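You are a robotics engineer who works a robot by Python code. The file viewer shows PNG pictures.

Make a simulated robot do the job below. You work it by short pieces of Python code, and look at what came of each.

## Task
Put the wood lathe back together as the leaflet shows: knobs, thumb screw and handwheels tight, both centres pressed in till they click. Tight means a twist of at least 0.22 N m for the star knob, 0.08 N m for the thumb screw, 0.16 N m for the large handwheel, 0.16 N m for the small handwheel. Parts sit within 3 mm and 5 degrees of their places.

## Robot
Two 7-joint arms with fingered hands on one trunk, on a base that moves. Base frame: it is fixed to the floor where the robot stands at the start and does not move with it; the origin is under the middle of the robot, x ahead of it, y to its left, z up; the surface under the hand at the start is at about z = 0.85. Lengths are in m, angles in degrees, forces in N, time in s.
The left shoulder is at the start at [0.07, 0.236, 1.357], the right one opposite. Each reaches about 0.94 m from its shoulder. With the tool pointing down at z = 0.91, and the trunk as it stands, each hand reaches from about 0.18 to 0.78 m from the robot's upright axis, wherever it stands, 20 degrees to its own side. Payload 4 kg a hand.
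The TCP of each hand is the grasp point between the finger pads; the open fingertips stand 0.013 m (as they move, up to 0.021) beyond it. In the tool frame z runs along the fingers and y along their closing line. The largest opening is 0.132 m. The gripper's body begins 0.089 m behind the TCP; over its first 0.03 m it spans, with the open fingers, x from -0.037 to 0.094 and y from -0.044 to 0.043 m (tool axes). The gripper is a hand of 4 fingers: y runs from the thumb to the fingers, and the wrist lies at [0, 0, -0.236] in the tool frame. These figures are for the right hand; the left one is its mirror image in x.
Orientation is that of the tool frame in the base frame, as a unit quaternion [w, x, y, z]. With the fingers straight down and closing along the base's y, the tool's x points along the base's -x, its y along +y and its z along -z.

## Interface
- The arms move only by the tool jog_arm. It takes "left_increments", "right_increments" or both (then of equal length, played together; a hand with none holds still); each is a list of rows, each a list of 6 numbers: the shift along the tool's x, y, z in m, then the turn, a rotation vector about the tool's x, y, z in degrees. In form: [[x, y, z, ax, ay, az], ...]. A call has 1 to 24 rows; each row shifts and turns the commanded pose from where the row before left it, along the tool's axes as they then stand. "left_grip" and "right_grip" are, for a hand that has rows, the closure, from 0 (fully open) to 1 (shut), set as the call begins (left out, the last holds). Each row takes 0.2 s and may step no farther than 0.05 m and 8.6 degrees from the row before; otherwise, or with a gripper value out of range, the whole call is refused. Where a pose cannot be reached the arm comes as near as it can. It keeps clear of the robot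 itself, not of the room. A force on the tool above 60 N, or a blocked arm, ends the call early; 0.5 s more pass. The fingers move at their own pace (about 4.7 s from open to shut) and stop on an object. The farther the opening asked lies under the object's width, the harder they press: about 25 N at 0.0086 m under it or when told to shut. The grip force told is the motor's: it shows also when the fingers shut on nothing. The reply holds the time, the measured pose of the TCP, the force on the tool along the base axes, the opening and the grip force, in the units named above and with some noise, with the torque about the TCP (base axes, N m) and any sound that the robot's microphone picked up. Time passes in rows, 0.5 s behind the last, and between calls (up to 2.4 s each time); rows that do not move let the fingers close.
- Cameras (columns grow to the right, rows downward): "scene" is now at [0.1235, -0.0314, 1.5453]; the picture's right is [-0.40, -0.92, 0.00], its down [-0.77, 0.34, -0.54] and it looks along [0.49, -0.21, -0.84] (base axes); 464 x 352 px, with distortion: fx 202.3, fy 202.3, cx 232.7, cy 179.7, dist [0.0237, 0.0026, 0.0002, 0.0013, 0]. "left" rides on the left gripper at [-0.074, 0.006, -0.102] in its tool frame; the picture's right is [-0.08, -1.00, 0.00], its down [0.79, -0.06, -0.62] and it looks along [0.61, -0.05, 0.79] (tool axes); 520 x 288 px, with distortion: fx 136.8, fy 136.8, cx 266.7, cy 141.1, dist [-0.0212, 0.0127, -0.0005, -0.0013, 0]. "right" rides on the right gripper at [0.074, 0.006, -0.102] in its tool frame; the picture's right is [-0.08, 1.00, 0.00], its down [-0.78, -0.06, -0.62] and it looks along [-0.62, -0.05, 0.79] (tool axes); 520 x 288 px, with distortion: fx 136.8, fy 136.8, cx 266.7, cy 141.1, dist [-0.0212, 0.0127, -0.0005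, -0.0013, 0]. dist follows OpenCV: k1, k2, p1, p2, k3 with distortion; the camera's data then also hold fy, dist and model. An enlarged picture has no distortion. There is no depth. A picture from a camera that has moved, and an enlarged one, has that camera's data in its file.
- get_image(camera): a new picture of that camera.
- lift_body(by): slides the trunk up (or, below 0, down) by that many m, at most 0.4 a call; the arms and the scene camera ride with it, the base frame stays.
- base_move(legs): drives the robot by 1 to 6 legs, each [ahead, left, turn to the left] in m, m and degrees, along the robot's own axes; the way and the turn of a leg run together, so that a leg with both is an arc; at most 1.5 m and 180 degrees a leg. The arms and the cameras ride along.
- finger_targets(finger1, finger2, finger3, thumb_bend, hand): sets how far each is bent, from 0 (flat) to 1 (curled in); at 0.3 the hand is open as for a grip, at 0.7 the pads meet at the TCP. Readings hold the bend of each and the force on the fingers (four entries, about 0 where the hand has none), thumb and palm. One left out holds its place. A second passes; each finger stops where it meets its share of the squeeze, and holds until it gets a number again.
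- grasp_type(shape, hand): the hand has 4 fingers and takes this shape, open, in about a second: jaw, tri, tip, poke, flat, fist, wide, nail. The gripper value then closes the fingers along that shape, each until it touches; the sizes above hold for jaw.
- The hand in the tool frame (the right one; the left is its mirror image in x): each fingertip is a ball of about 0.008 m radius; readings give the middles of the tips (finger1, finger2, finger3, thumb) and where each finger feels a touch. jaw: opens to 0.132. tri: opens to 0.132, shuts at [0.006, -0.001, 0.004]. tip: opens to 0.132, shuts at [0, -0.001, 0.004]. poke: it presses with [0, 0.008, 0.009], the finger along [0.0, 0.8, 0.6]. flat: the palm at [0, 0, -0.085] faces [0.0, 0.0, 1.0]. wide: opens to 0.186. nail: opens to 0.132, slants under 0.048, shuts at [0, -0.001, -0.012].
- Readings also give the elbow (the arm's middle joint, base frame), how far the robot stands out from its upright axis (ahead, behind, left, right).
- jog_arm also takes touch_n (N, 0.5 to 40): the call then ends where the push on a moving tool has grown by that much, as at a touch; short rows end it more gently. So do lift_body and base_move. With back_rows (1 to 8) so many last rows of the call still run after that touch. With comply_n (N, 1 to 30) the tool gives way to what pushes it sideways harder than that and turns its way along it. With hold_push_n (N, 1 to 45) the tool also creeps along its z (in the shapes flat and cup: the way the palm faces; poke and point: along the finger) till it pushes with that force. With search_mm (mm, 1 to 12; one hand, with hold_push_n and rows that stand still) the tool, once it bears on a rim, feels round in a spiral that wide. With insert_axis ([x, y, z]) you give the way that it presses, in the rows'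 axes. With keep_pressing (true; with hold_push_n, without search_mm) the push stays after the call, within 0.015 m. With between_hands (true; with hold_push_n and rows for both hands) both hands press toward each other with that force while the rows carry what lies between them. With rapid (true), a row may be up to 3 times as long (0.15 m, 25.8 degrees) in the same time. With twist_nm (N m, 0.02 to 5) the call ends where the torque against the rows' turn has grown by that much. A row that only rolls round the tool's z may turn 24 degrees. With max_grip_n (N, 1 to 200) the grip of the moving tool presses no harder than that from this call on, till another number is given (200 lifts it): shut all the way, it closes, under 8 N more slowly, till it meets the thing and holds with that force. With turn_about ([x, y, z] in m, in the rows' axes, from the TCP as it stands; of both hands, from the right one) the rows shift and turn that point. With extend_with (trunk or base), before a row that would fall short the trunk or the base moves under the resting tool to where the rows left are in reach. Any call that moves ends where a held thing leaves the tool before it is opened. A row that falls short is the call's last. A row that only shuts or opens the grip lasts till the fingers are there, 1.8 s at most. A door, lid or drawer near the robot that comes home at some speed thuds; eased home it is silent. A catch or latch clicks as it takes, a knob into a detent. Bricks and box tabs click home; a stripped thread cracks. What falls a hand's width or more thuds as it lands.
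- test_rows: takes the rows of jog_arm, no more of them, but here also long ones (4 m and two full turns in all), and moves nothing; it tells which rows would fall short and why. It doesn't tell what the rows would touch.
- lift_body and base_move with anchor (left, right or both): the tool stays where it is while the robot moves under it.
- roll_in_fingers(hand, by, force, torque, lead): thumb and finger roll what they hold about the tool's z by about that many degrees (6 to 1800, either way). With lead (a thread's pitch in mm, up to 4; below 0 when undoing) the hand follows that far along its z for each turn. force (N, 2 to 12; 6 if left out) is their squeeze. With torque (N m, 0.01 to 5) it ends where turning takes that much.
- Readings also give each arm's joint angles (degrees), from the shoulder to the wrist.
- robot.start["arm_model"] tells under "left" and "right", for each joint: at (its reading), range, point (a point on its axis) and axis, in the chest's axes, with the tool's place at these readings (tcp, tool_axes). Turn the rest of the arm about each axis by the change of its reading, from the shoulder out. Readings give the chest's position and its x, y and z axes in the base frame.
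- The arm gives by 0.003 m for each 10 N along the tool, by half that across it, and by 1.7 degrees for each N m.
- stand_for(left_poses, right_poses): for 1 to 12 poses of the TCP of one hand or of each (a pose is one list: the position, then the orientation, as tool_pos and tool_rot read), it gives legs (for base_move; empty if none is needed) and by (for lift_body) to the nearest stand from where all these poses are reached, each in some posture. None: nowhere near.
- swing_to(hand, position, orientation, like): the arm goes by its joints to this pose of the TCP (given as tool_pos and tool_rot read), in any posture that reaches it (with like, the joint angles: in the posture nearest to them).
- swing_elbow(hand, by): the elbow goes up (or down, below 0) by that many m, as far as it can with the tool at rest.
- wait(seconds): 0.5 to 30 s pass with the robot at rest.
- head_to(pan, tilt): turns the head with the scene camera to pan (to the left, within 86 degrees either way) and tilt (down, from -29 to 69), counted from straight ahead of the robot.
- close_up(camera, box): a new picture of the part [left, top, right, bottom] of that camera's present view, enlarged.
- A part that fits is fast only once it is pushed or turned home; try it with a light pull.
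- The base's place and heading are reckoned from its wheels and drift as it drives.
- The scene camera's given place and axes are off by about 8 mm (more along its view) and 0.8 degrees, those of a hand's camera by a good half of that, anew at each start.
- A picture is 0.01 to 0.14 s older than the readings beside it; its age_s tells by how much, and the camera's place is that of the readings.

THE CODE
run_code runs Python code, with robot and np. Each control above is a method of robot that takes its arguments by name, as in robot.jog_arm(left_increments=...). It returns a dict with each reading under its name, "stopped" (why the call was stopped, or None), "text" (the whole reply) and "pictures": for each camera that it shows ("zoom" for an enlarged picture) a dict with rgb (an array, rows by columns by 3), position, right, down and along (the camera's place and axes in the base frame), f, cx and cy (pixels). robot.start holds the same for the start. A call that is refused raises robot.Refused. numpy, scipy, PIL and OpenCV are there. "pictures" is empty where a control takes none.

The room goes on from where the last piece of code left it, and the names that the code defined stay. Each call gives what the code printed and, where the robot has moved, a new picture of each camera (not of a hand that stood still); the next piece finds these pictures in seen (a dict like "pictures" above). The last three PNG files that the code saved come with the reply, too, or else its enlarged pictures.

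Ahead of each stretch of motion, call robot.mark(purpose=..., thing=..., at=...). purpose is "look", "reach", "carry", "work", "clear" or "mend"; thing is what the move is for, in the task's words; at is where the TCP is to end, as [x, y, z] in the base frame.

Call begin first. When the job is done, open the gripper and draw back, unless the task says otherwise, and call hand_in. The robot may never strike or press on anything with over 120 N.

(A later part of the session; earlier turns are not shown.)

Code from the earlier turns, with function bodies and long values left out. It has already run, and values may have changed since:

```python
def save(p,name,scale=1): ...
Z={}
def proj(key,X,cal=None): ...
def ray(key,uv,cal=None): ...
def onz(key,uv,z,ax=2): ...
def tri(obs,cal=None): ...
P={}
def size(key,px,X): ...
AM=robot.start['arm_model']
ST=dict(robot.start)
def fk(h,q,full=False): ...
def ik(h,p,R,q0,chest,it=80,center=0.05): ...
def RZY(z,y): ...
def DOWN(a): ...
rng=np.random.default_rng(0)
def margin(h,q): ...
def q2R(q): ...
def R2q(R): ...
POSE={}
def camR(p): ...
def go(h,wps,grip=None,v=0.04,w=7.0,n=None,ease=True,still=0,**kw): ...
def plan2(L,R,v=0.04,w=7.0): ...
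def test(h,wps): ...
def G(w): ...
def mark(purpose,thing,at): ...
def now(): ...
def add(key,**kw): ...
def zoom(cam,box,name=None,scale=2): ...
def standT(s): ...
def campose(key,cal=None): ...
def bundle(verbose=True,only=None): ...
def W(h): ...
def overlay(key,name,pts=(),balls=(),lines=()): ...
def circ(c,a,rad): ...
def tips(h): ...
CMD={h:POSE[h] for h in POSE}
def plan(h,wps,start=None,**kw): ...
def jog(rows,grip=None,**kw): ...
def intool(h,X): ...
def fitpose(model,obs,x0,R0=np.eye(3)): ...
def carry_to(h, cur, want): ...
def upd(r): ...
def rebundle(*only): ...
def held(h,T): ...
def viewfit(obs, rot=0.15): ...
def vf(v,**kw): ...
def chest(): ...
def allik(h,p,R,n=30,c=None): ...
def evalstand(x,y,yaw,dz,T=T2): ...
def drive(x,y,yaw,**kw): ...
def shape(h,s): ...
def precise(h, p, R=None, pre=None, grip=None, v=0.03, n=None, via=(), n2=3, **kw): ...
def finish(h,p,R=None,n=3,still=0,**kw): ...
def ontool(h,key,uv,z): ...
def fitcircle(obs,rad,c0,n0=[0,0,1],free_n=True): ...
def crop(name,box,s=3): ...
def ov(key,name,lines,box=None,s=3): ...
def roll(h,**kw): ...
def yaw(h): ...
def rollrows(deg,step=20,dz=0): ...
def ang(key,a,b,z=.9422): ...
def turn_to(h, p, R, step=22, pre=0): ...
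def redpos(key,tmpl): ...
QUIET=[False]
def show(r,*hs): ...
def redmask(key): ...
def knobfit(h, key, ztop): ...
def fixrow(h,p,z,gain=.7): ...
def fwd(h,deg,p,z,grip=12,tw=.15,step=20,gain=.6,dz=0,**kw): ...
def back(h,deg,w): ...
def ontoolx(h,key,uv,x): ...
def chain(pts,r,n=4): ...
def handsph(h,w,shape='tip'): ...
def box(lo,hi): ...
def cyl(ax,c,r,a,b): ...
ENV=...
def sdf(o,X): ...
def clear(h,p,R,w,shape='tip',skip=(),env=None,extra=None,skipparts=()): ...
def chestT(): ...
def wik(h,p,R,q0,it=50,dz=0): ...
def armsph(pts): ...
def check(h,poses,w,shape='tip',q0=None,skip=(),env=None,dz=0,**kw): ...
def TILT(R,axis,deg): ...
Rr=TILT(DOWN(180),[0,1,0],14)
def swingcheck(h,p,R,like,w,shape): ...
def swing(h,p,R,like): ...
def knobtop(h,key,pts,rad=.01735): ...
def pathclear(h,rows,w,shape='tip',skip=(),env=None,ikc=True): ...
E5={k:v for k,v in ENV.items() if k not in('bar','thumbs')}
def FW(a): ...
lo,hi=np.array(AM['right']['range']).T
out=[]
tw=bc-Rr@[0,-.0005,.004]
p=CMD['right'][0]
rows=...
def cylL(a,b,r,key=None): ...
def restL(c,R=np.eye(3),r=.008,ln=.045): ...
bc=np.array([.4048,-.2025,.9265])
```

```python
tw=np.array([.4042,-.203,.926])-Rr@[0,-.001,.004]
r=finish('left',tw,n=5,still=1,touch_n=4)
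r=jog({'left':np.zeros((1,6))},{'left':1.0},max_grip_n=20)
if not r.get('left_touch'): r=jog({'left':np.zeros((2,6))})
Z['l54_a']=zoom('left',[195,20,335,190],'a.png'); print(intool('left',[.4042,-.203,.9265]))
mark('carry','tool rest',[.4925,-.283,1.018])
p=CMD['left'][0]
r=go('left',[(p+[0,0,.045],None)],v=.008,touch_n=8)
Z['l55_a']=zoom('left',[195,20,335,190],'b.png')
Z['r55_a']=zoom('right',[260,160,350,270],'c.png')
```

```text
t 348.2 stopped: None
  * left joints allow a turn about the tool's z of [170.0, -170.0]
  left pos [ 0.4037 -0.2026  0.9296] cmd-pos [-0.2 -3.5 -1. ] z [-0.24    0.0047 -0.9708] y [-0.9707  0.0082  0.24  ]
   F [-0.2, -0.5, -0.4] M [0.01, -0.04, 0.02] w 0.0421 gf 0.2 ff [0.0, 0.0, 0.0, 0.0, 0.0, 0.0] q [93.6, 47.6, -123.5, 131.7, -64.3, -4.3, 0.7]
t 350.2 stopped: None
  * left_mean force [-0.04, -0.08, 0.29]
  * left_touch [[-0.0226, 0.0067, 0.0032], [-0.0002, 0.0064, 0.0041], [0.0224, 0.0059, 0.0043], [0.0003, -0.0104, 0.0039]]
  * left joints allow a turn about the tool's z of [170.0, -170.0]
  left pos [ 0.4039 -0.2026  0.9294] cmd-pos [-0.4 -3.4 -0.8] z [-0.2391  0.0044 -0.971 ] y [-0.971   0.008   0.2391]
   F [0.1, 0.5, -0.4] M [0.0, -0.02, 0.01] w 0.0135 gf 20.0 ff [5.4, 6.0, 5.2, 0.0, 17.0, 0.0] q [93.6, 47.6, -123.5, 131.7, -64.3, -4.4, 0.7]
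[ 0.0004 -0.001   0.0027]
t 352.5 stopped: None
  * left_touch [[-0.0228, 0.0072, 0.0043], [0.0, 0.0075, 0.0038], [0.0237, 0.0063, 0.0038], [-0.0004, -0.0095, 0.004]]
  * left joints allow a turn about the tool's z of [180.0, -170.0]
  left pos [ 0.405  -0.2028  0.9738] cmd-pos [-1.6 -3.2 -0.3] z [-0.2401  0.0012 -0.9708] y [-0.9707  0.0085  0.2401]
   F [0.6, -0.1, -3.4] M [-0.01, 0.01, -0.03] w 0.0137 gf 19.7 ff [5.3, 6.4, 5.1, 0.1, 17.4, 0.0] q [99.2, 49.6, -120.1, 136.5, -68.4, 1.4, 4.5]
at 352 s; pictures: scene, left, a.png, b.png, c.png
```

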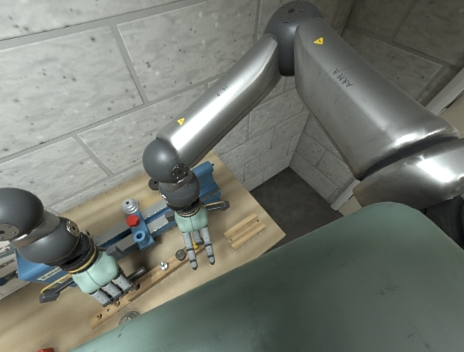

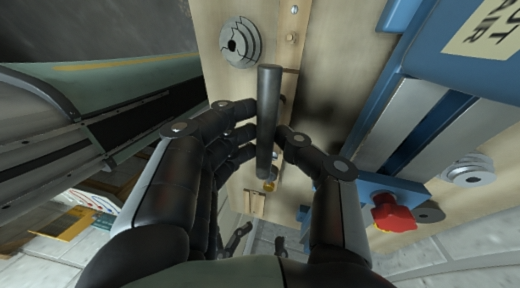

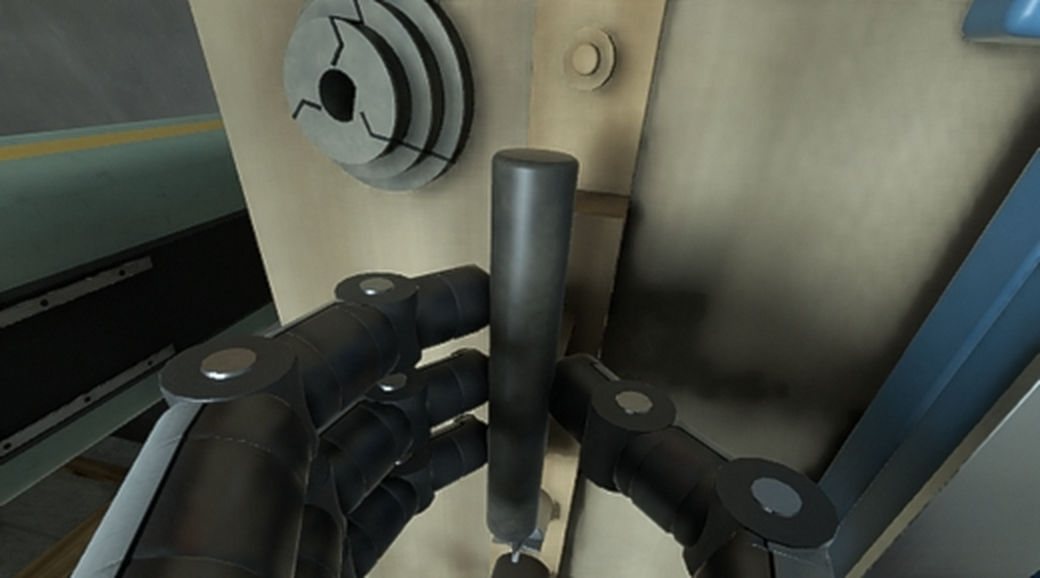

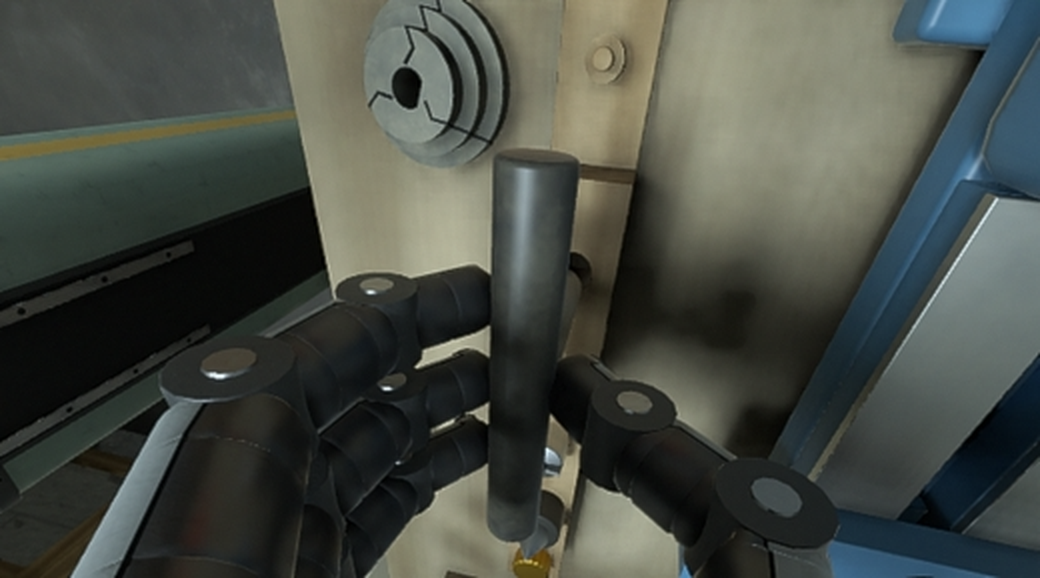

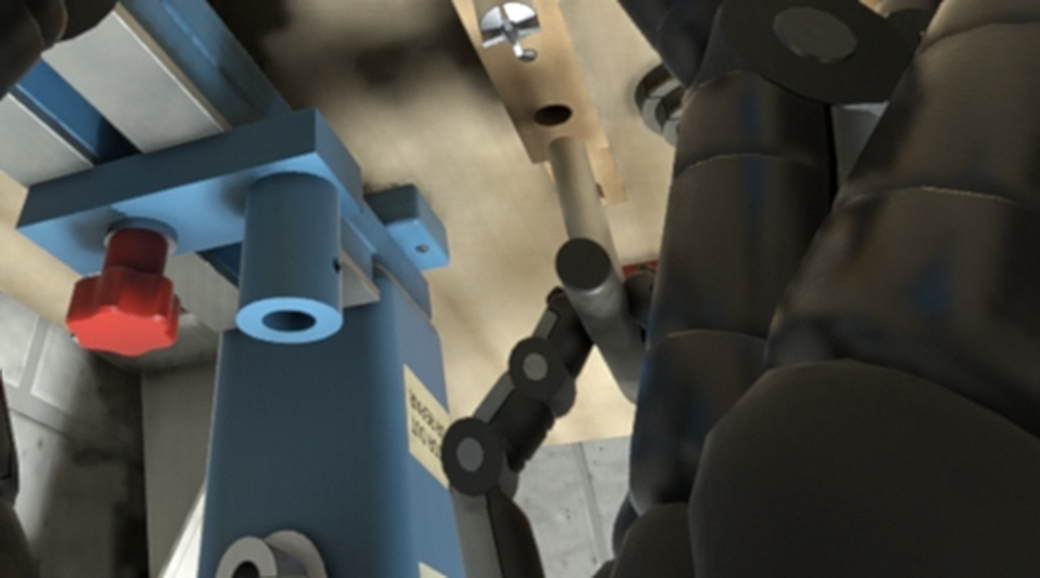

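```python
pb=onz('r55_a',(567,146),-.203,1); print(pb,onz('r55_a',(553,115),.881),onz('r55_a',(583,264),-.258,1))
bore=tri(dict(r55_a=(289,320),s53_a=(572,107))); thole=tri(dict(r55_a=(337,266),s53_a=(609,168))); print(bore,thole,onz('s53_a',(572,107),.983),onz('s53_a',(696,506),P['rscrew2'][2])-P['rscrew2'])
pb_t=intool('left',pb); print(pb_t)
tw=np.array([.4925,-.2835,.983+.012])-Rr@pb_t; print(tw)
p=CMD['left'][0]
r=go('left',[([.415,-.21,1.03],Rr),([.45,-.245,1.075],Rr),(tw+[0,-.003,0.002],Rr)],v=.022,still=1)
Z['l56_a']=zoom('left',[195,20,335,190],'b.png')
Z['r56_a']=zoom('right',[225,185,325,288],'c.png')
Z['s56_a']=zoom('scene',[85,195,162,253],'a.png')
```

```text
[ 0.4029 -0.203   0.8993] [ 0.405  -0.1996  0.881 ] [ 0.4055 -0.258   0.9712]
[ 0.492  -0.2846  0.9826] [ 0.476  -0.2838  0.9692] [ 0.4918 -0.2847  0.983 ] [-0.0001 -0.0014  0.    ]
[ 0.0001 -0.0158  0.0729]
[ 0.4948 -0.2834  1.0696]
t 354.7 stopped: None
  * left_touch [[-0.0235, 0.0072, 0.0038], [0.0005, 0.0077, 0.0043], [0.0231, 0.0059, 0.0029], [0.0003, -0.0104, 0.004]]
  * left joints allow a turn about the tool's z of [180.0, -170.0]
  left pos [ 0.4938 -0.2843  1.071 ] cmd-pos [ 0.9 -2.1  0.6] z [-0.2427  0.0049 -0.9701] y [-0.9701  0.0071  0.2427]
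   F [0.3, -0.6, -2.8] M [0.02, 0.0, 0.02] w 0.0137 gf 20.2 ff [5.2, 6.5, 5.2, 0.0, 17.4, 0.0] q [113.2, 35.7, -115.2, 120.9, -70.0, 24.2, 4.5]
at 355 s; pictures: scene, left, b.png, c.png, a.png
```

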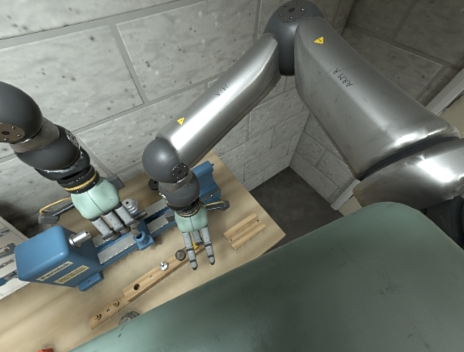

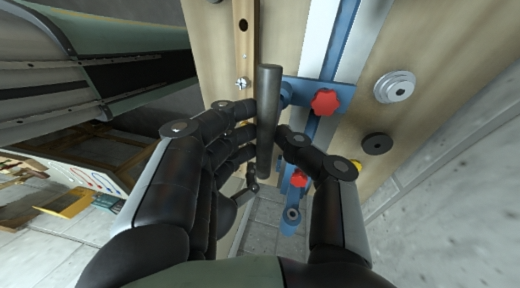

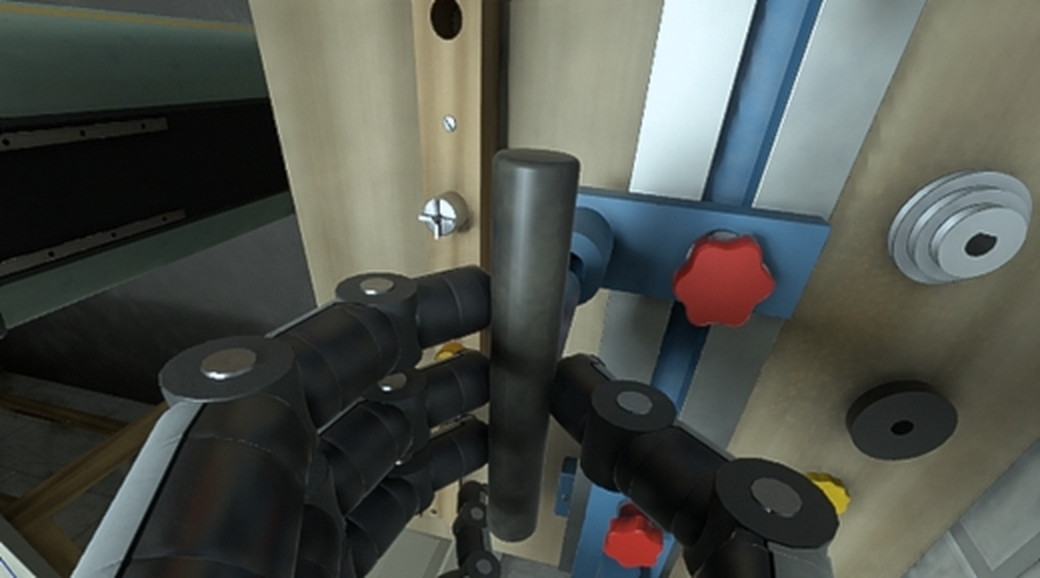

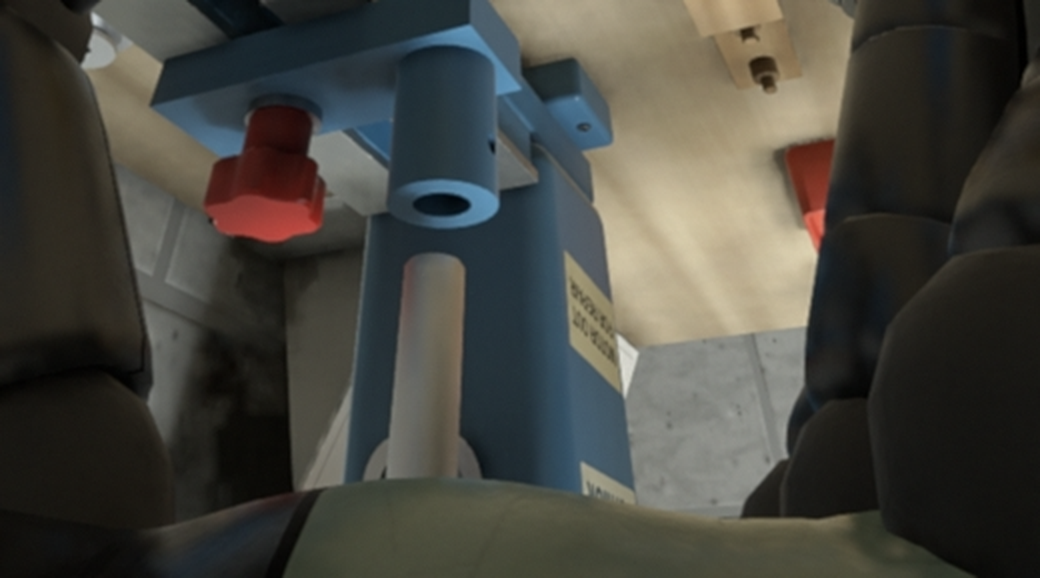

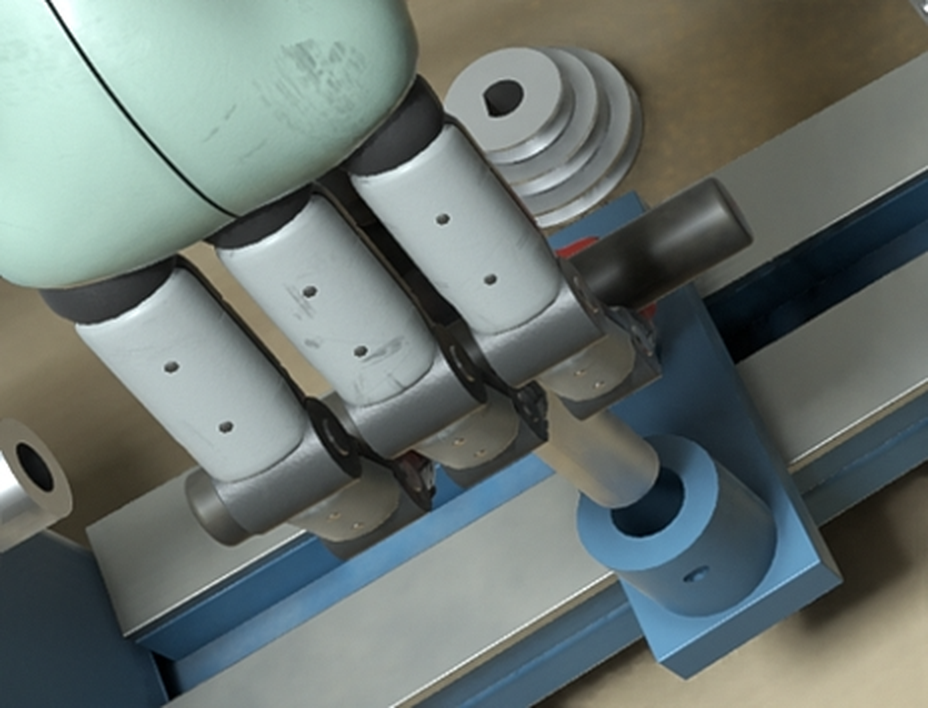

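```python
bore=tri(dict(r56_a=(441,203),s56_a=(648,503))); pb=tri(dict(r56_a=(435,266),s56_a=(623,473))); print(bore,pb,POSE['left'][0]+POSE['left'][1]@pb_t)
print(onz('r56_a',(423,470),pb[1],1),onz('r56_a',(435,266),pb[1],1),onz('r56_a',(441,203),bore[1],1),onz('r56_a',(447,62),bore[1],1))
p,R=POSE['left']; bcn=p+R@[0.0004,-0.001,0.0027]; print(bcn)
L=[circ(bore,[0,0,1],.0086),circ(pb,[0,0,1],.008),circ(pb+[0,0,.03],[0,0,1],.008)]+restL(bcn)[:2]
ov('r56_a','a.png',L,(340,150,540,480),3); ov('s56_a','b.png',L,(170,160,790,600),2)
```

```text
[ 0.4919 -0.2842  0.9821] [ 0.493  -0.2853  0.9981] [ 0.4915 -0.2842  0.9964]
[ 0.4942 -0.2853  1.0382] [ 0.493  -0.2853  0.9981] [ 0.4923 -0.2842  0.9822] [ 0.4917 -0.2842  0.9395]
[ 0.4942 -0.2847  1.0681]
at 355 s; pictures: a.png, b.png
```

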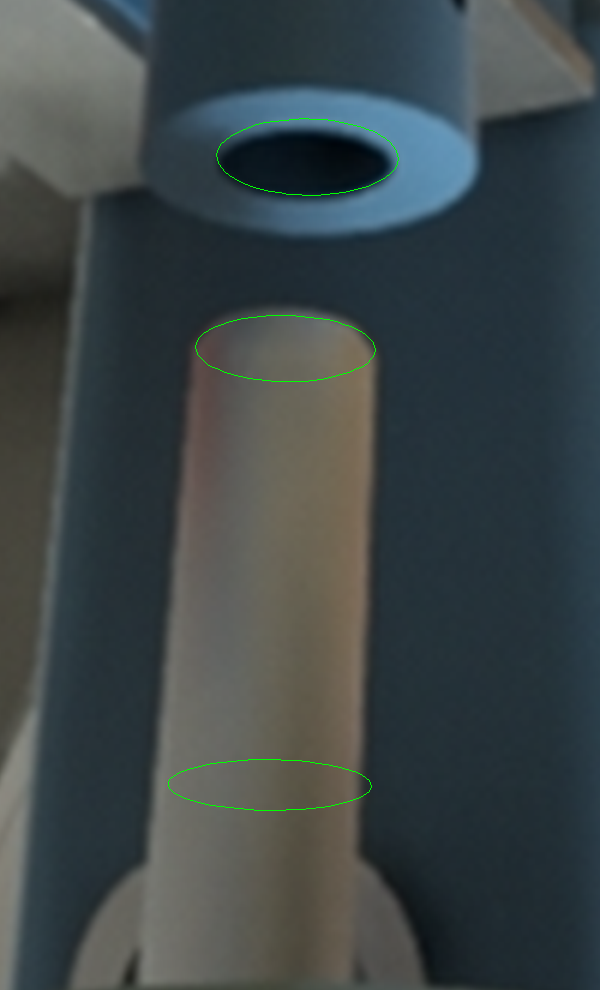

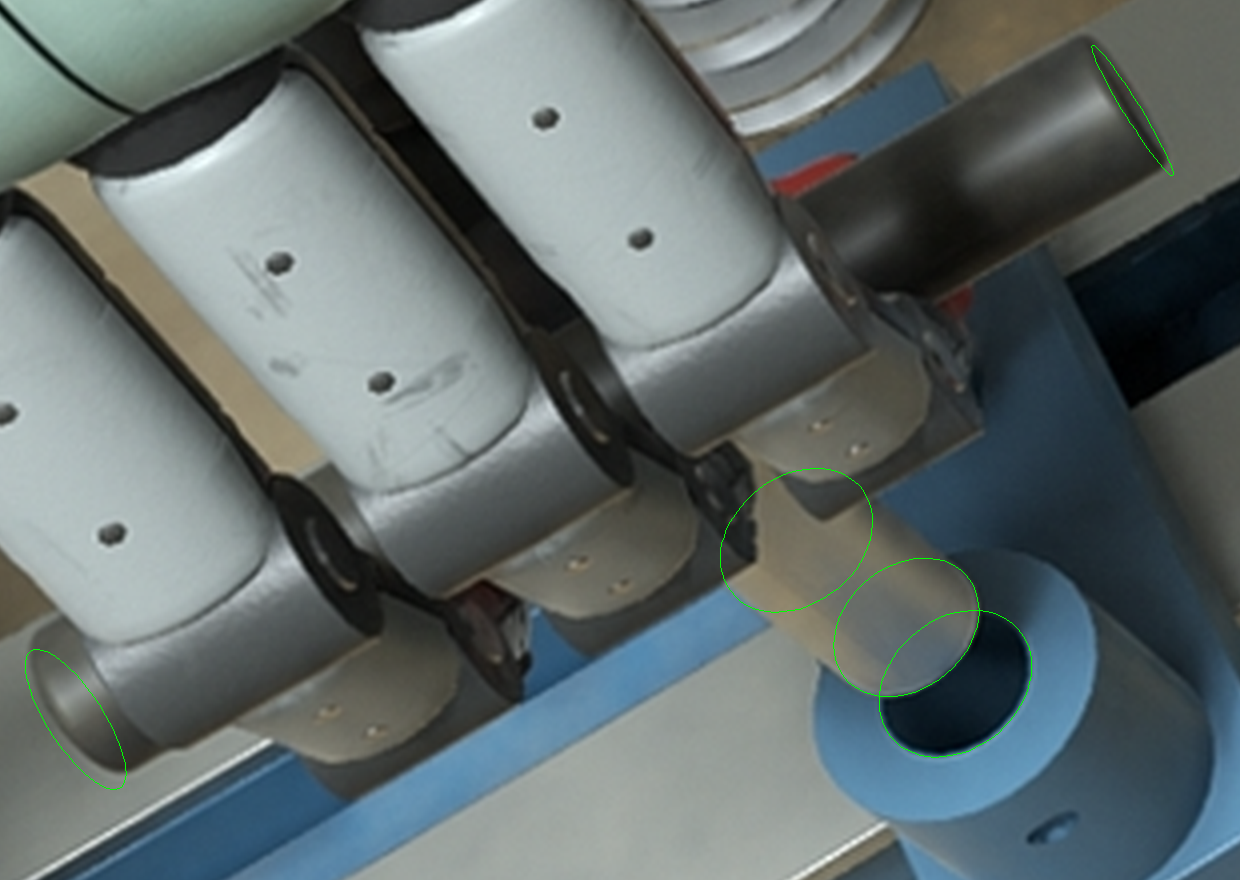

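```python
def moverel(h,pt,to,Rd=np.eye(3),**kw):
    # turn the hand by Rd about the point pt and take that point to 'to' (relative to the present command)
    p,R=POSE[h]; c,Rc=CMD[h]; pn=np.asarray(to)+Rd@(p-pt)
    return go(h,[(c+pn-p,Rd@Rc)],**kw)
r=moverel('left',np.array([.4928,-.2848,.9975]),[.4920,-.2842,.9855],TILT(np.eye(3),[0,1,0],-1.2),n=4,ease=False,still=1,touch_n=3)
Z['r57_a']=zoom('right',[235,195,305,275],'b.png')
Z['s57_a']=zoom('scene',[110,213,165,254],'a.png')
```

```text
t 356.0 stopped: None
  * left_touch [[-0.0231, 0.0067, 0.0041], [0.0001, 0.0068, 0.0042], [0.0233, 0.0071, 0.003], [-0.0003, -0.011, 0.0033]]
  * left joints allow a turn about the tool's z of [180.0, -170.0]
  left pos [ 0.4929 -0.283   1.06  ] cmd-pos [-0.5 -2.8 -0.4] z [-0.2209  0.0063 -0.9753] y [-0.9753  0.0079  0.2209]
   F [-0.1, 0.7, -3.1] M [0.04, 0.02, 0.05] w 0.0137 gf 19.8 ff [5.1, 6.4, 5.0, 0.0, 17.4, 0.0] q [112.0, 35.6, -115.6, 121.8, -69.3, 21.2, 5.4]
at 356 s; pictures: scene, left, b.png, a.png
```

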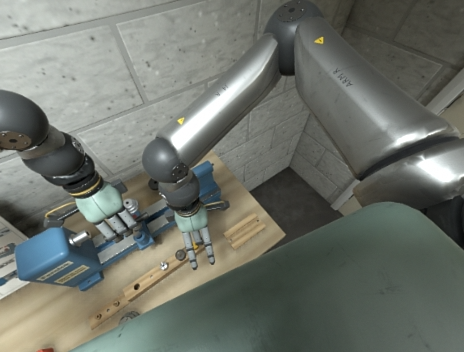

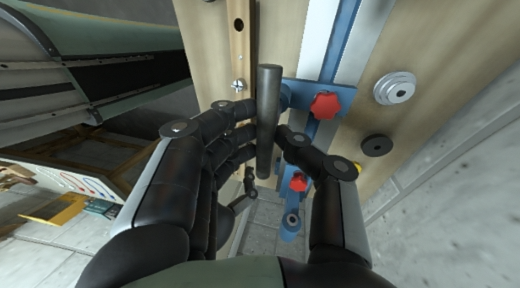

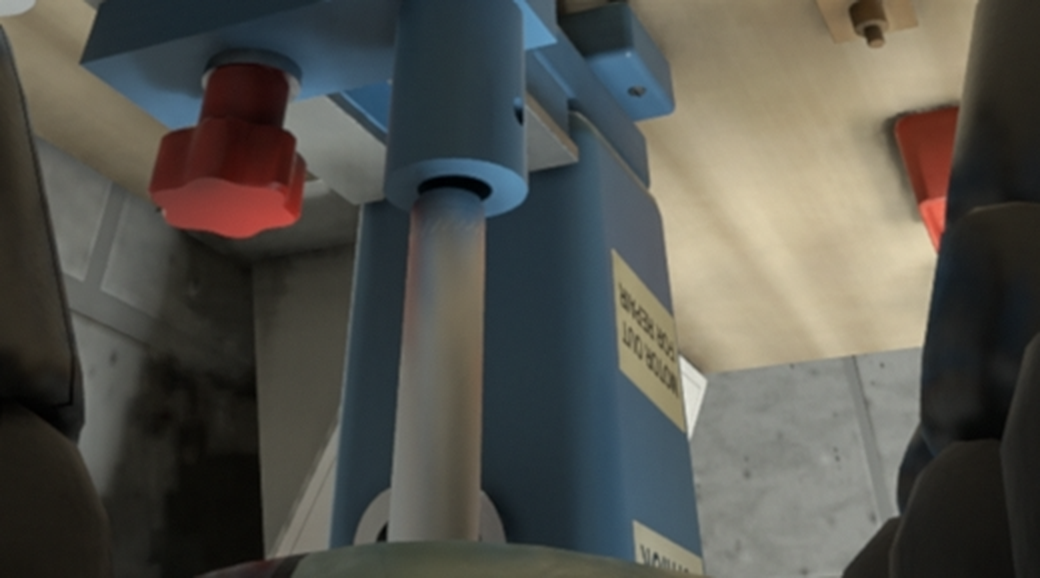

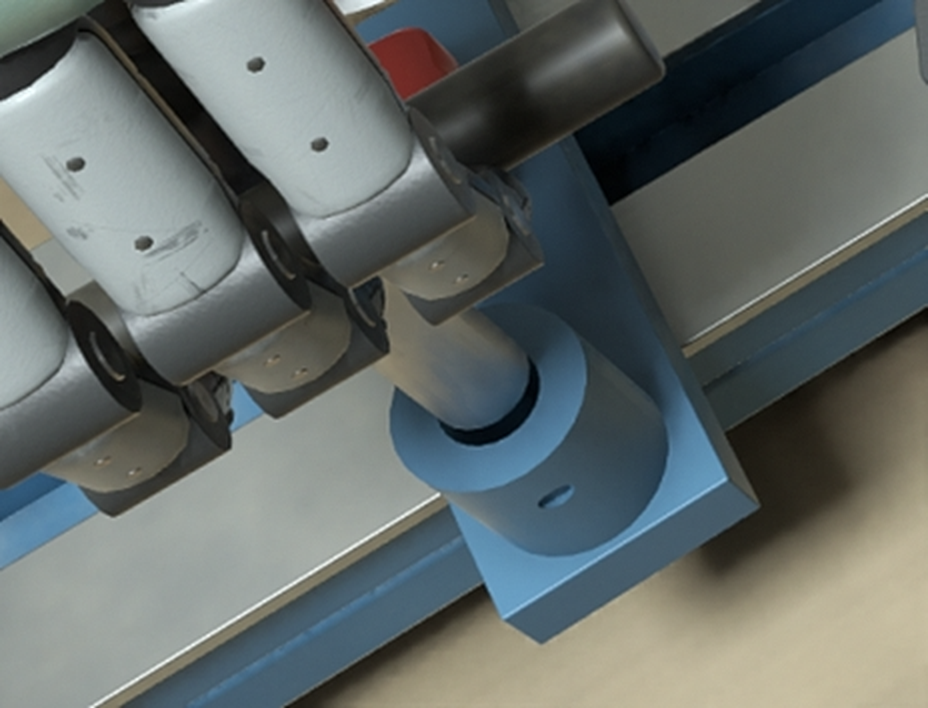

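```python
bore=tri(dict(r57_a=(455,189),s57_a=(489,397))); pb=tri(dict(r57_a=(448,204),s57_a=(482,384))); print(bore,pb)
d=bore-pb; d[2]=0; c=CMD['left'][0]+d
r=go('left',[(c+[0,0,-.002],None),(c+[0,0,-.05],None)],v=.003,ease=False,touch_n=5)
Z['r58_a']=zoom('right',[235,195,305,275],'b.png')
Z['s58_a']=zoom('scene',[95,205,172,263],'a.png')
Z['l58_a']=zoom('left',[195,20,335,190],'c.png')
```

```text
[ 0.4917 -0.2844  0.9825] [ 0.493  -0.2849  0.9854]
t 360.0 stopped: stopped in row 17 (left hand): the force on the tool changed by as much as was asked; the commanded pose now lies on the row's line, as far along as the tool got
  * left_touch [[-0.0227, 0.0074, 0.0023], [-0.0005, 0.0075, 0.0026], [0.0232, 0.0073, 0.0037], [0.0001, -0.0105, 0.0036]]
  * left joints allow a turn about the tool's z of [180.0, -170.0]
  * stopped in row 17 (left hand) the force on the tool changed by as much as was asked; the commanded pose now lies on the row's line, as far along as the tool got
  left pos [ 0.491  -0.2834  1.0172] cmd-pos [0. 0. 0.] z [-0.2193  0.0058 -0.9756] y [-0.9756  0.0068  0.2194]
   F [0.5, 0.4, -3.9] M [-0.01, -0.04, -0.01] w 0.0145 gf 20.2 ff [5.9, 6.6, 6.1, 0.0, 20.4, 0.1] q [106.7, 34.8, -117.6, 120.3, -67.1, 15.5, 4.4]
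at 360 s; pictures: scene, left, b.png, a.png, c.png
```

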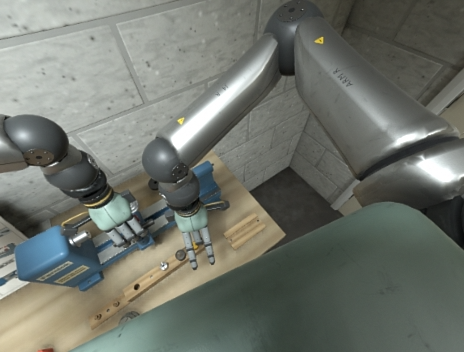

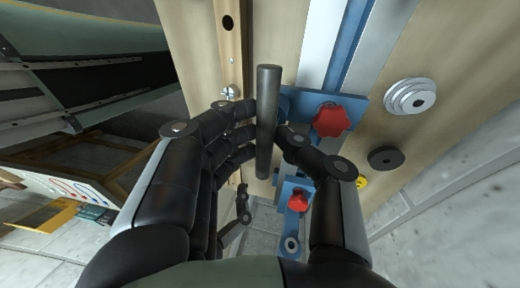

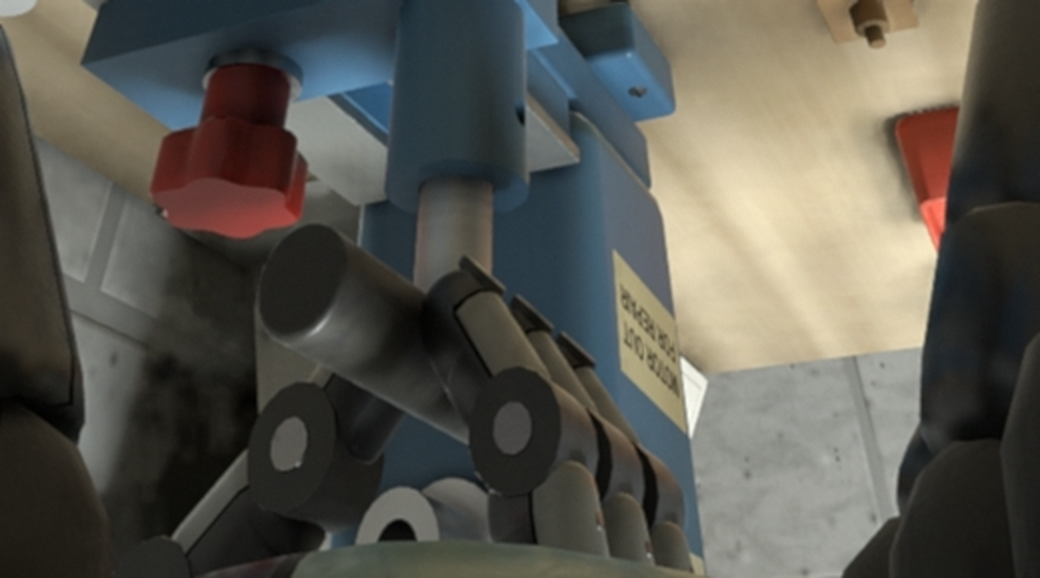

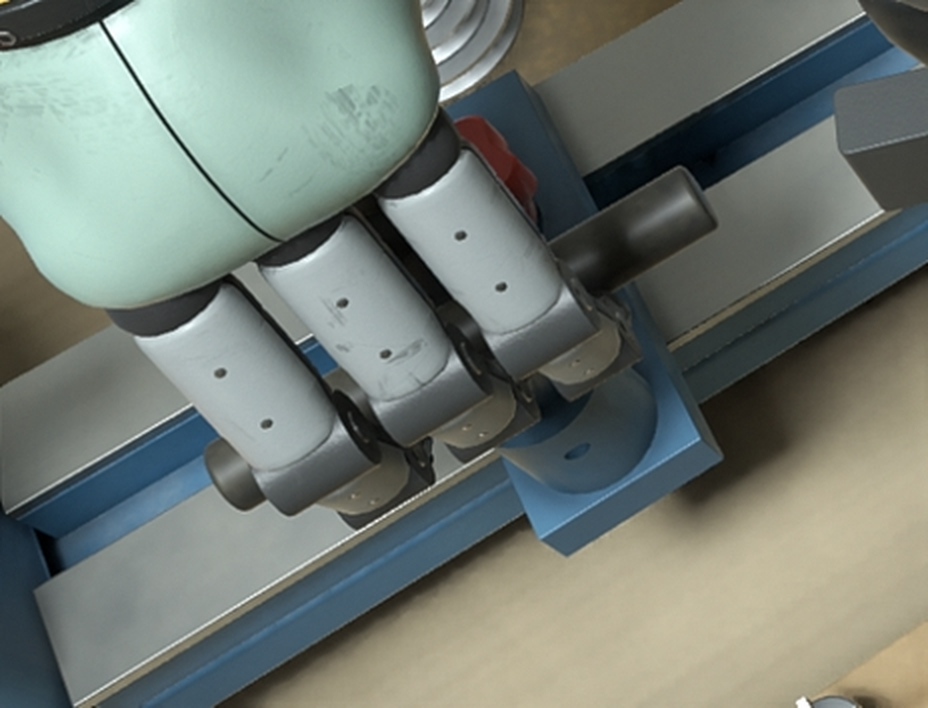

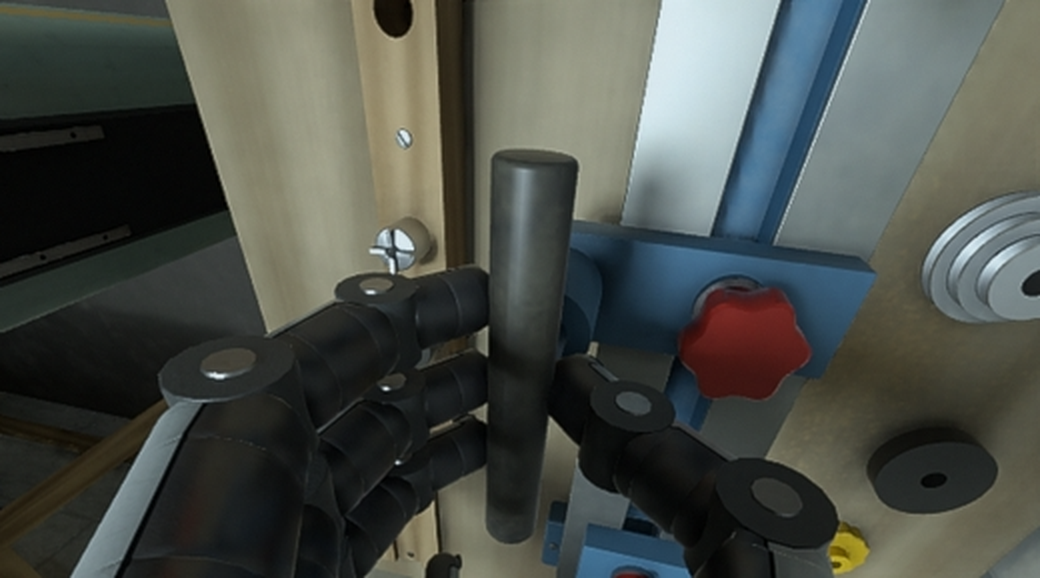

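```python
print('bar',ang('l58_a',(535,158),(511,530),1.014)+90,'rail',ang('l58_a',(659,0),(623,225),.9249)+90)
L=[circ([.4048,-.348,z],[0,0,1],rr) for z,rr in [(.882,.015),(.902,.015),(.9225,.001)]]+[circ([.4048,-.2925,z],[0,0,1],rr) for z,rr in [(.882,.0105),(.904,.0105)]]+[circ([.4048,-.3985,z],[0,0,1],rr) for z,rr in [(.882,.012),(.895,.012)]]
ov('r53_a','a.png',L,(480,120,800,578),2); ov('s_rack2','b.png',L,(280,200,700,450),2); print(P['rackRF'],P['thumbtop'],P['livetip'])
```

```text
bar 0.24534961440414804 rail 1.5215910992363888
[ 0.4221 -0.4222  0.8833] [ 0.4048 -0.3981  0.8961] [ 0.4045 -0.3473  0.9236]
at 360 s; pictures: a.png, b.png
```

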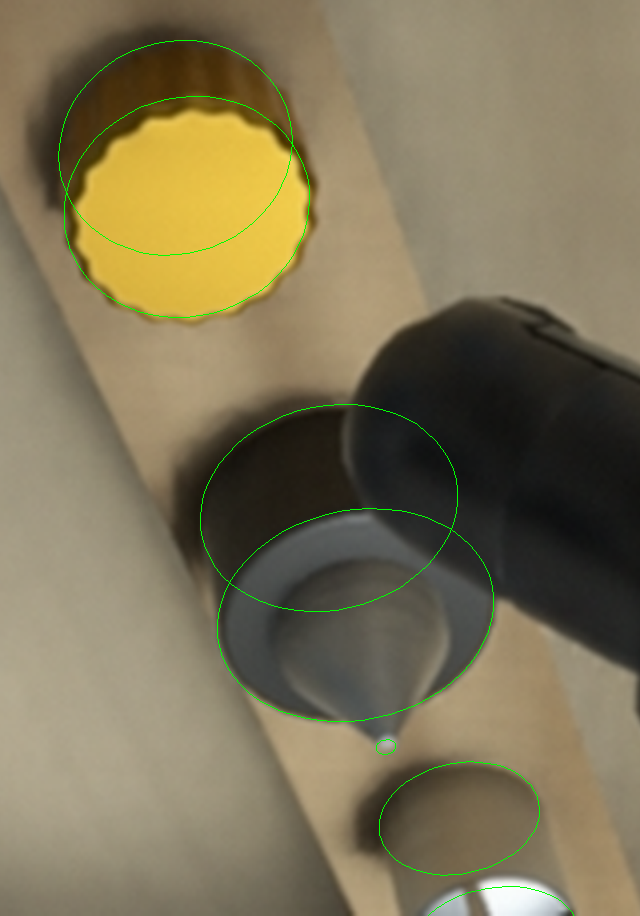

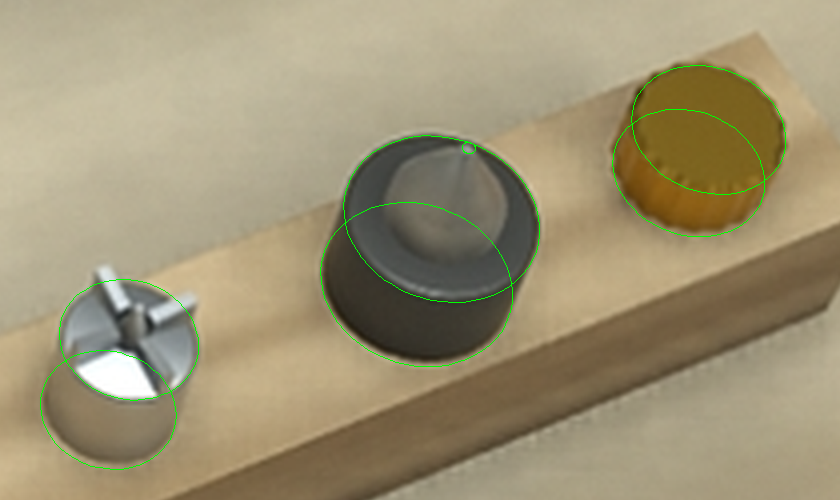

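```python
ENV.pop('bar'); ENV['bar2']=cyl(1,[.492,1.014],.0082,-.339,-.228); ENV['rpost']=cyl(2,[.492,-.2835],.008,.98,1.015); ENV['rack']=box([.387,-.423,.85],[.423,-.165,.8825])
E6={k:v for k,v in ENV.items() if k!='thumbs'}; E6['tscrew']=cyl(0,[-.2835,.970],.0122,.452,.476)
def gripR(s,u,th,h):
    # s: shank direction, u: lean direction of the tool's z; th<0: camera toward the axis
    s=np.array(s,float);u=np.array(u,float); a=np.radians(abs(th)); z=np.cos(a)*s+np.sin(a)*u
    cam=(np.cos(a)*u-np.sin(a)*s)*(1 if th<=0 else -1); x=cam if h=='right' else -cam
    return np.array([x,np.cross(z,x),z]).T
def bestik(h,p,R,seeds):
    b=(-1,None,None)
    for q0 in seeds:
        for q7 in (-100,0,100):
            q,e,pts=wik(h,p,R,list(q0[:6])+[q7],it=35)
            lo,hi=np.array(AM[h]['range']).T; m=np.minimum(q-lo,hi-q).min()
            if e<2e-3:
                if m>b[0]: b=(m,q,pts)
                break
    return b
SEEDS=[[90,20,-112,110,-62,0],[0,15,-50,100,40,10]]
TP=np.array([0,0,.004])
for name,g,w,sk in [('live',[.4048,-.348,.8945],.044,['live','cone']),('drive',[.4048,-.2925,.8965],.035,['drive','live','cone'])]:
  for h in ('left','right'):
    for th in (-38,-25,25,38):
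        row=[]
        for ph in range(0,360,15):
            R=gripR([0,0,-1],[np.cos(np.radians(ph)),np.sin(np.radians(ph)),0],th,h); p=np.array(g)-R@TP
            cl={sh:min(clear(h,p+[0,0,dz],R,w,sh,sk+['rack'],E6)[0] for dz in (0,.02,.04)) for sh in ('tip','jaw')}
            if max(cl.values())>.005:
                m=bestik(h,p+[0,0,.04],R,SEEDS)[0]
                if m>0: row.append('%d:t%d/j%d m%d'%(ph,cl['tip']*1000,cl['jaw']*1000,m))
        print(name,h,th,'; '.join(row))
```

```text
live left -38 90:t19/j19 m1; 105:t19/j19 m5; 120:t19/j19 m9; 135:t15/j15 m12
live left -25 30:t8/j-5 m5; 45:t19/j0 m6; 60:t24/j6 m7; 75:t24/j15 m9; 90:t24/j23 m11; 105:t24/j23 m12; 120:t21/j21 m14; 135:t15/j15 m15
live left 25 45:t10/j19 m4; 60:t-2/j23 m6; 75:t-9/j23 m8; 90:t-9/j23 m11; 105:t-12/j15 m15; 120:t-21/j6 m15; 285:t5/j5 m4; 315:t8/j8 m2
live left 38 90:t-9/j19 m0; 105:t-13/j17 m4; 120:t-19/j9 m10
live right -38 15:t5/j5 m14; 30:t11/j11 m13; 45:t15/j19 m11; 60:t0/j19 m13; 75:t-7/j19 m18; 90:t-9/j19 m24; 105:t-13/j17 m24; 120:t-19/j9 m23
live right -25 30:t11/j11 m16; 45:t10/j19 m15; 60:t-2/j23 m16; 75:t-9/j23 m8; 90:t-9/j23 m8; 105:t-12/j15 m19; 120:t-21/j6 m20
live right 25 30:t8/j-5 m16; 45:t19/j0 m16; 60:t24/j6 m17; 75:t24/j15 m20; 90:t24/j23 m24; 105:t24/j23 m25; 120:t21/j21 m24; 135:t15/j15 m23
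live right 38 30:t10/j-1 m12; 45:t19/j2 m12; 60:t19/j9 m14; 75:t19/j18 m18; 90:t19/j19 m24; 105:t19/j19 m29; 120:t19/j19 m27
drive left -38 0:t21/j21 m2; 15:t20/j21 m4; 60:t21/j21 m0; 75:t16/j16 m4; 90:t6/j6 m7
drive left -25 0:t26/j21 m1; 15:t23/j25 m5; 30:t26/j25 m8; 45:t26/j25 m9; 60:t21/j21 m10; 75:t11/j11 m11
drive left 25 0:t26/j25 m1; 45:t10/j7 m7
drive left 38 0:t21/j21 m3; 15:t21/j21 m4
drive right -38 0:t21/j21 m6; 15:t21/j21 m19; 30:t21/j15 m10; 45:t15/j9 m16
drive right -25 0:t26/j25 m2; 15:t26/j22 m4; 30:t26/j15 m13; 45:t10/j7 m21
drive right 25 15:t23/j25 m13; 30:t26/j25 m19; 45:t26/j25 m20; 60:t21/j21 m22; 75:t11/j11 m24; 345:t26/j14 m1
drive right 38 0:t21/j21 m8; 15:t20/j21 m19; 30:t21/j21 m17; 45:t21/j21 m17; 60:t21/j21 m18; 75:t16/j16 m22; 90:t6/j6 m27; 345:t21/j14 m0
at 360 s; pictures: none, as the robot has not moved
```

```python
E7={k:v for k,v in E6.items() if k not in('live','cone','drive')}
for name,g,w,s in [('live',[.554,-.4994+.012,1.025],.044,[0,-1,0]),('drive',[.5547,-.1865-.014,1.025],.035,[0,1,0])]:
  env=dict(E7)
  if name=='drive': env['livein']=cyl(1,[.554,1.025],.015,-.5,-.458)
  for h in ('left','right'):
    for th in (-38,-25,25,38):
        row=[]
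        for ps in range(-90,91,15):
            R=gripR(s,[np.sin(np.radians(ps)),0,-np.cos(np.radians(ps))],th,h); p=np.array(g)-R@TP
            cl={sh:min(clear(h,p-np.array(s)*d,R,w,sh,[],{k:v for k,v in env.items() if k not in ('quill','nose')})[0] for d in (0,.02,.04)) for sh in ('tip','jaw')}
            if max(cl.values())>.005:
                m=bestik(h,p,R,SEEDS)[0]
                if m>0: row.append('%d:t%d/j%d m%d'%(ps,cl['tip']*1000,cl['jaw']*1000,m))
        print(name,h,th,'; '.join(row))
```

```text
live left -38 -45:t7/j5 m34; -30:t10/j5 m36; -15:t11/j5 m39; 0:t11/j5 m32; 15:t11/j5 m25; 30:t9/j5 m20
live left -25 -45:t7/j7 m40; -30:t10/j8 m44; -15:t10/j8 m39; 0:t7/j7 m33; 15:t7/j7 m29; 30:t6/j5 m26
live left 25 -30:t9/j5 m1; -15:t11/j8 m25; 0:t11/j8 m33; 15:t9/j8 m30; 30:t5/j5 m27
live left 38 -45:t6/j2 m15; -30:t9/j5 m4; -15:t11/j5 m16; 0:t11/j5 m23; 15:t11/j5 m25; 30:t10/j5 m21
live right -38 
live right -25 
live right 25 
live right 38 
drive left -38 
drive left -25 
drive left 25 
drive left 38 
drive right -38 -75:t8/j8 m9; -60:t19/j19 m13; -45:t28/j17 m18; -30:t18/j13 m24; -15:t3/j7 m29
drive right -25 -60:t11/j11 m23; -45:t14/j14 m27; -30:t16/j9 m31
drive right 25 -30:t21/j11 m14; -15:t21/j19 m3; 0:t11/j11 m29
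drive right 38 -45:t6/j7 m18; -30:t22/j13 m16; -15:t21/j19 m6; 0:t15/j15 m23
at 360 s; pictures: none, as the robot has not moved
```

```python
mark('clear','tool rest',[.47,-.11,1.10])
r=jog({'left':np.array([[0,0,.0012,0,0,0]]+[[0]*6]*4)},{'left':G(.04)})
Rw=DOWN(155); tw=np.array([.4048,-.3987,.8965])-Rw@[0,-.0007,0]
mark('reach','thumb screw',tw)
p=CMD['left'][0]
rows=plan2([(p+[.008,0,.04],None),([.495,-.24,1.095],Rr),([.47,-.11,1.10],Rr)],[(tw+[0,0,.025],Rw)],v=.025)
if pathclear('left',rows['left'],.04,'jaw',skip=['bar2','rpost'])>.008:
    r=jog(rows,{'right':G(.036)})
    Z['r59_a']=zoom('right',[205,85,325,152],'a.png')
    Z['s59_a']=zoom('scene',[95,205,172,263],'b.png')
```

```text
t 361.4 stopped: None
  * left_mean force [0.02, 0.07, 0.46]
  * left joints allow a turn about the tool's z of [180.0, -170.0]
  left pos [ 0.4895 -0.2837  1.0166] cmd-pos [ 1.2  0.2 -0.6] z [-0.2202  0.0056 -0.9754] y [-0.9754  0.0079  0.2203]
   F [-0.5, 0.1, 0.0] M [0.0, -0.02, 0.03] w 0.0393 gf 0.1 ff [0.0, 0.0, 0.0, 0.1, 0.0, 0.0] q [106.5, 34.8, -117.7, 120.2, -67.0, 15.4, 4.2]
clear [21, 41, 63, 77, 64, 54, 38, 20, 17, 19, 19] (0.0173, 'thumb', 'head') 
 margins [15, 14, 13, 12, 11, 9, 8, 5, 2, 0, 0] [ 127.   65. -124.  131.  -84.   24.  -17.]
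t 364.6 stopped: None
  * left joints allow a turn about the tool's z of [150.0, -180.0]
  * right joints allow a turn about the tool's z of [140.0, -220.0]
  left pos [ 0.4703 -0.1093  1.1002] cmd-pos [-0.3 -0.7 -0.2] z [-0.2393 -0.0016 -0.9709] y [-0.9709  0.001   0.2393]
   F [-0.3, -0.2, 0.1] M [-0.02, -0.02, 0.01] w 0.0397 gf 0.0 ff [0.1, 0.1, 0.0, 0.0, 0.0, 0.0] q [130.2, 64.9, -127.7, 132.3, -82.8, 24.7, -16.3]
  right pos [ 0.4066 -0.3959  0.9208] cmd-pos [-2.5 -2.5  0.7] z [ 0.0015  0.0019 -1.    ] y [-0.9014  0.4329 -0.0005]
   F [0.4, -0.4, 0.3] M [-0.02, 0.02, -0.01] w 0.036 gf 0.0 ff [0.1, 0.0, 0.0, 0.0, 0.0, 0.1] q [90.1, 2.6, -114.4, 115.3, -67.6, -10.4, 34.4]
at 365 s; pictures: scene, right, left, a.png, b.png
```

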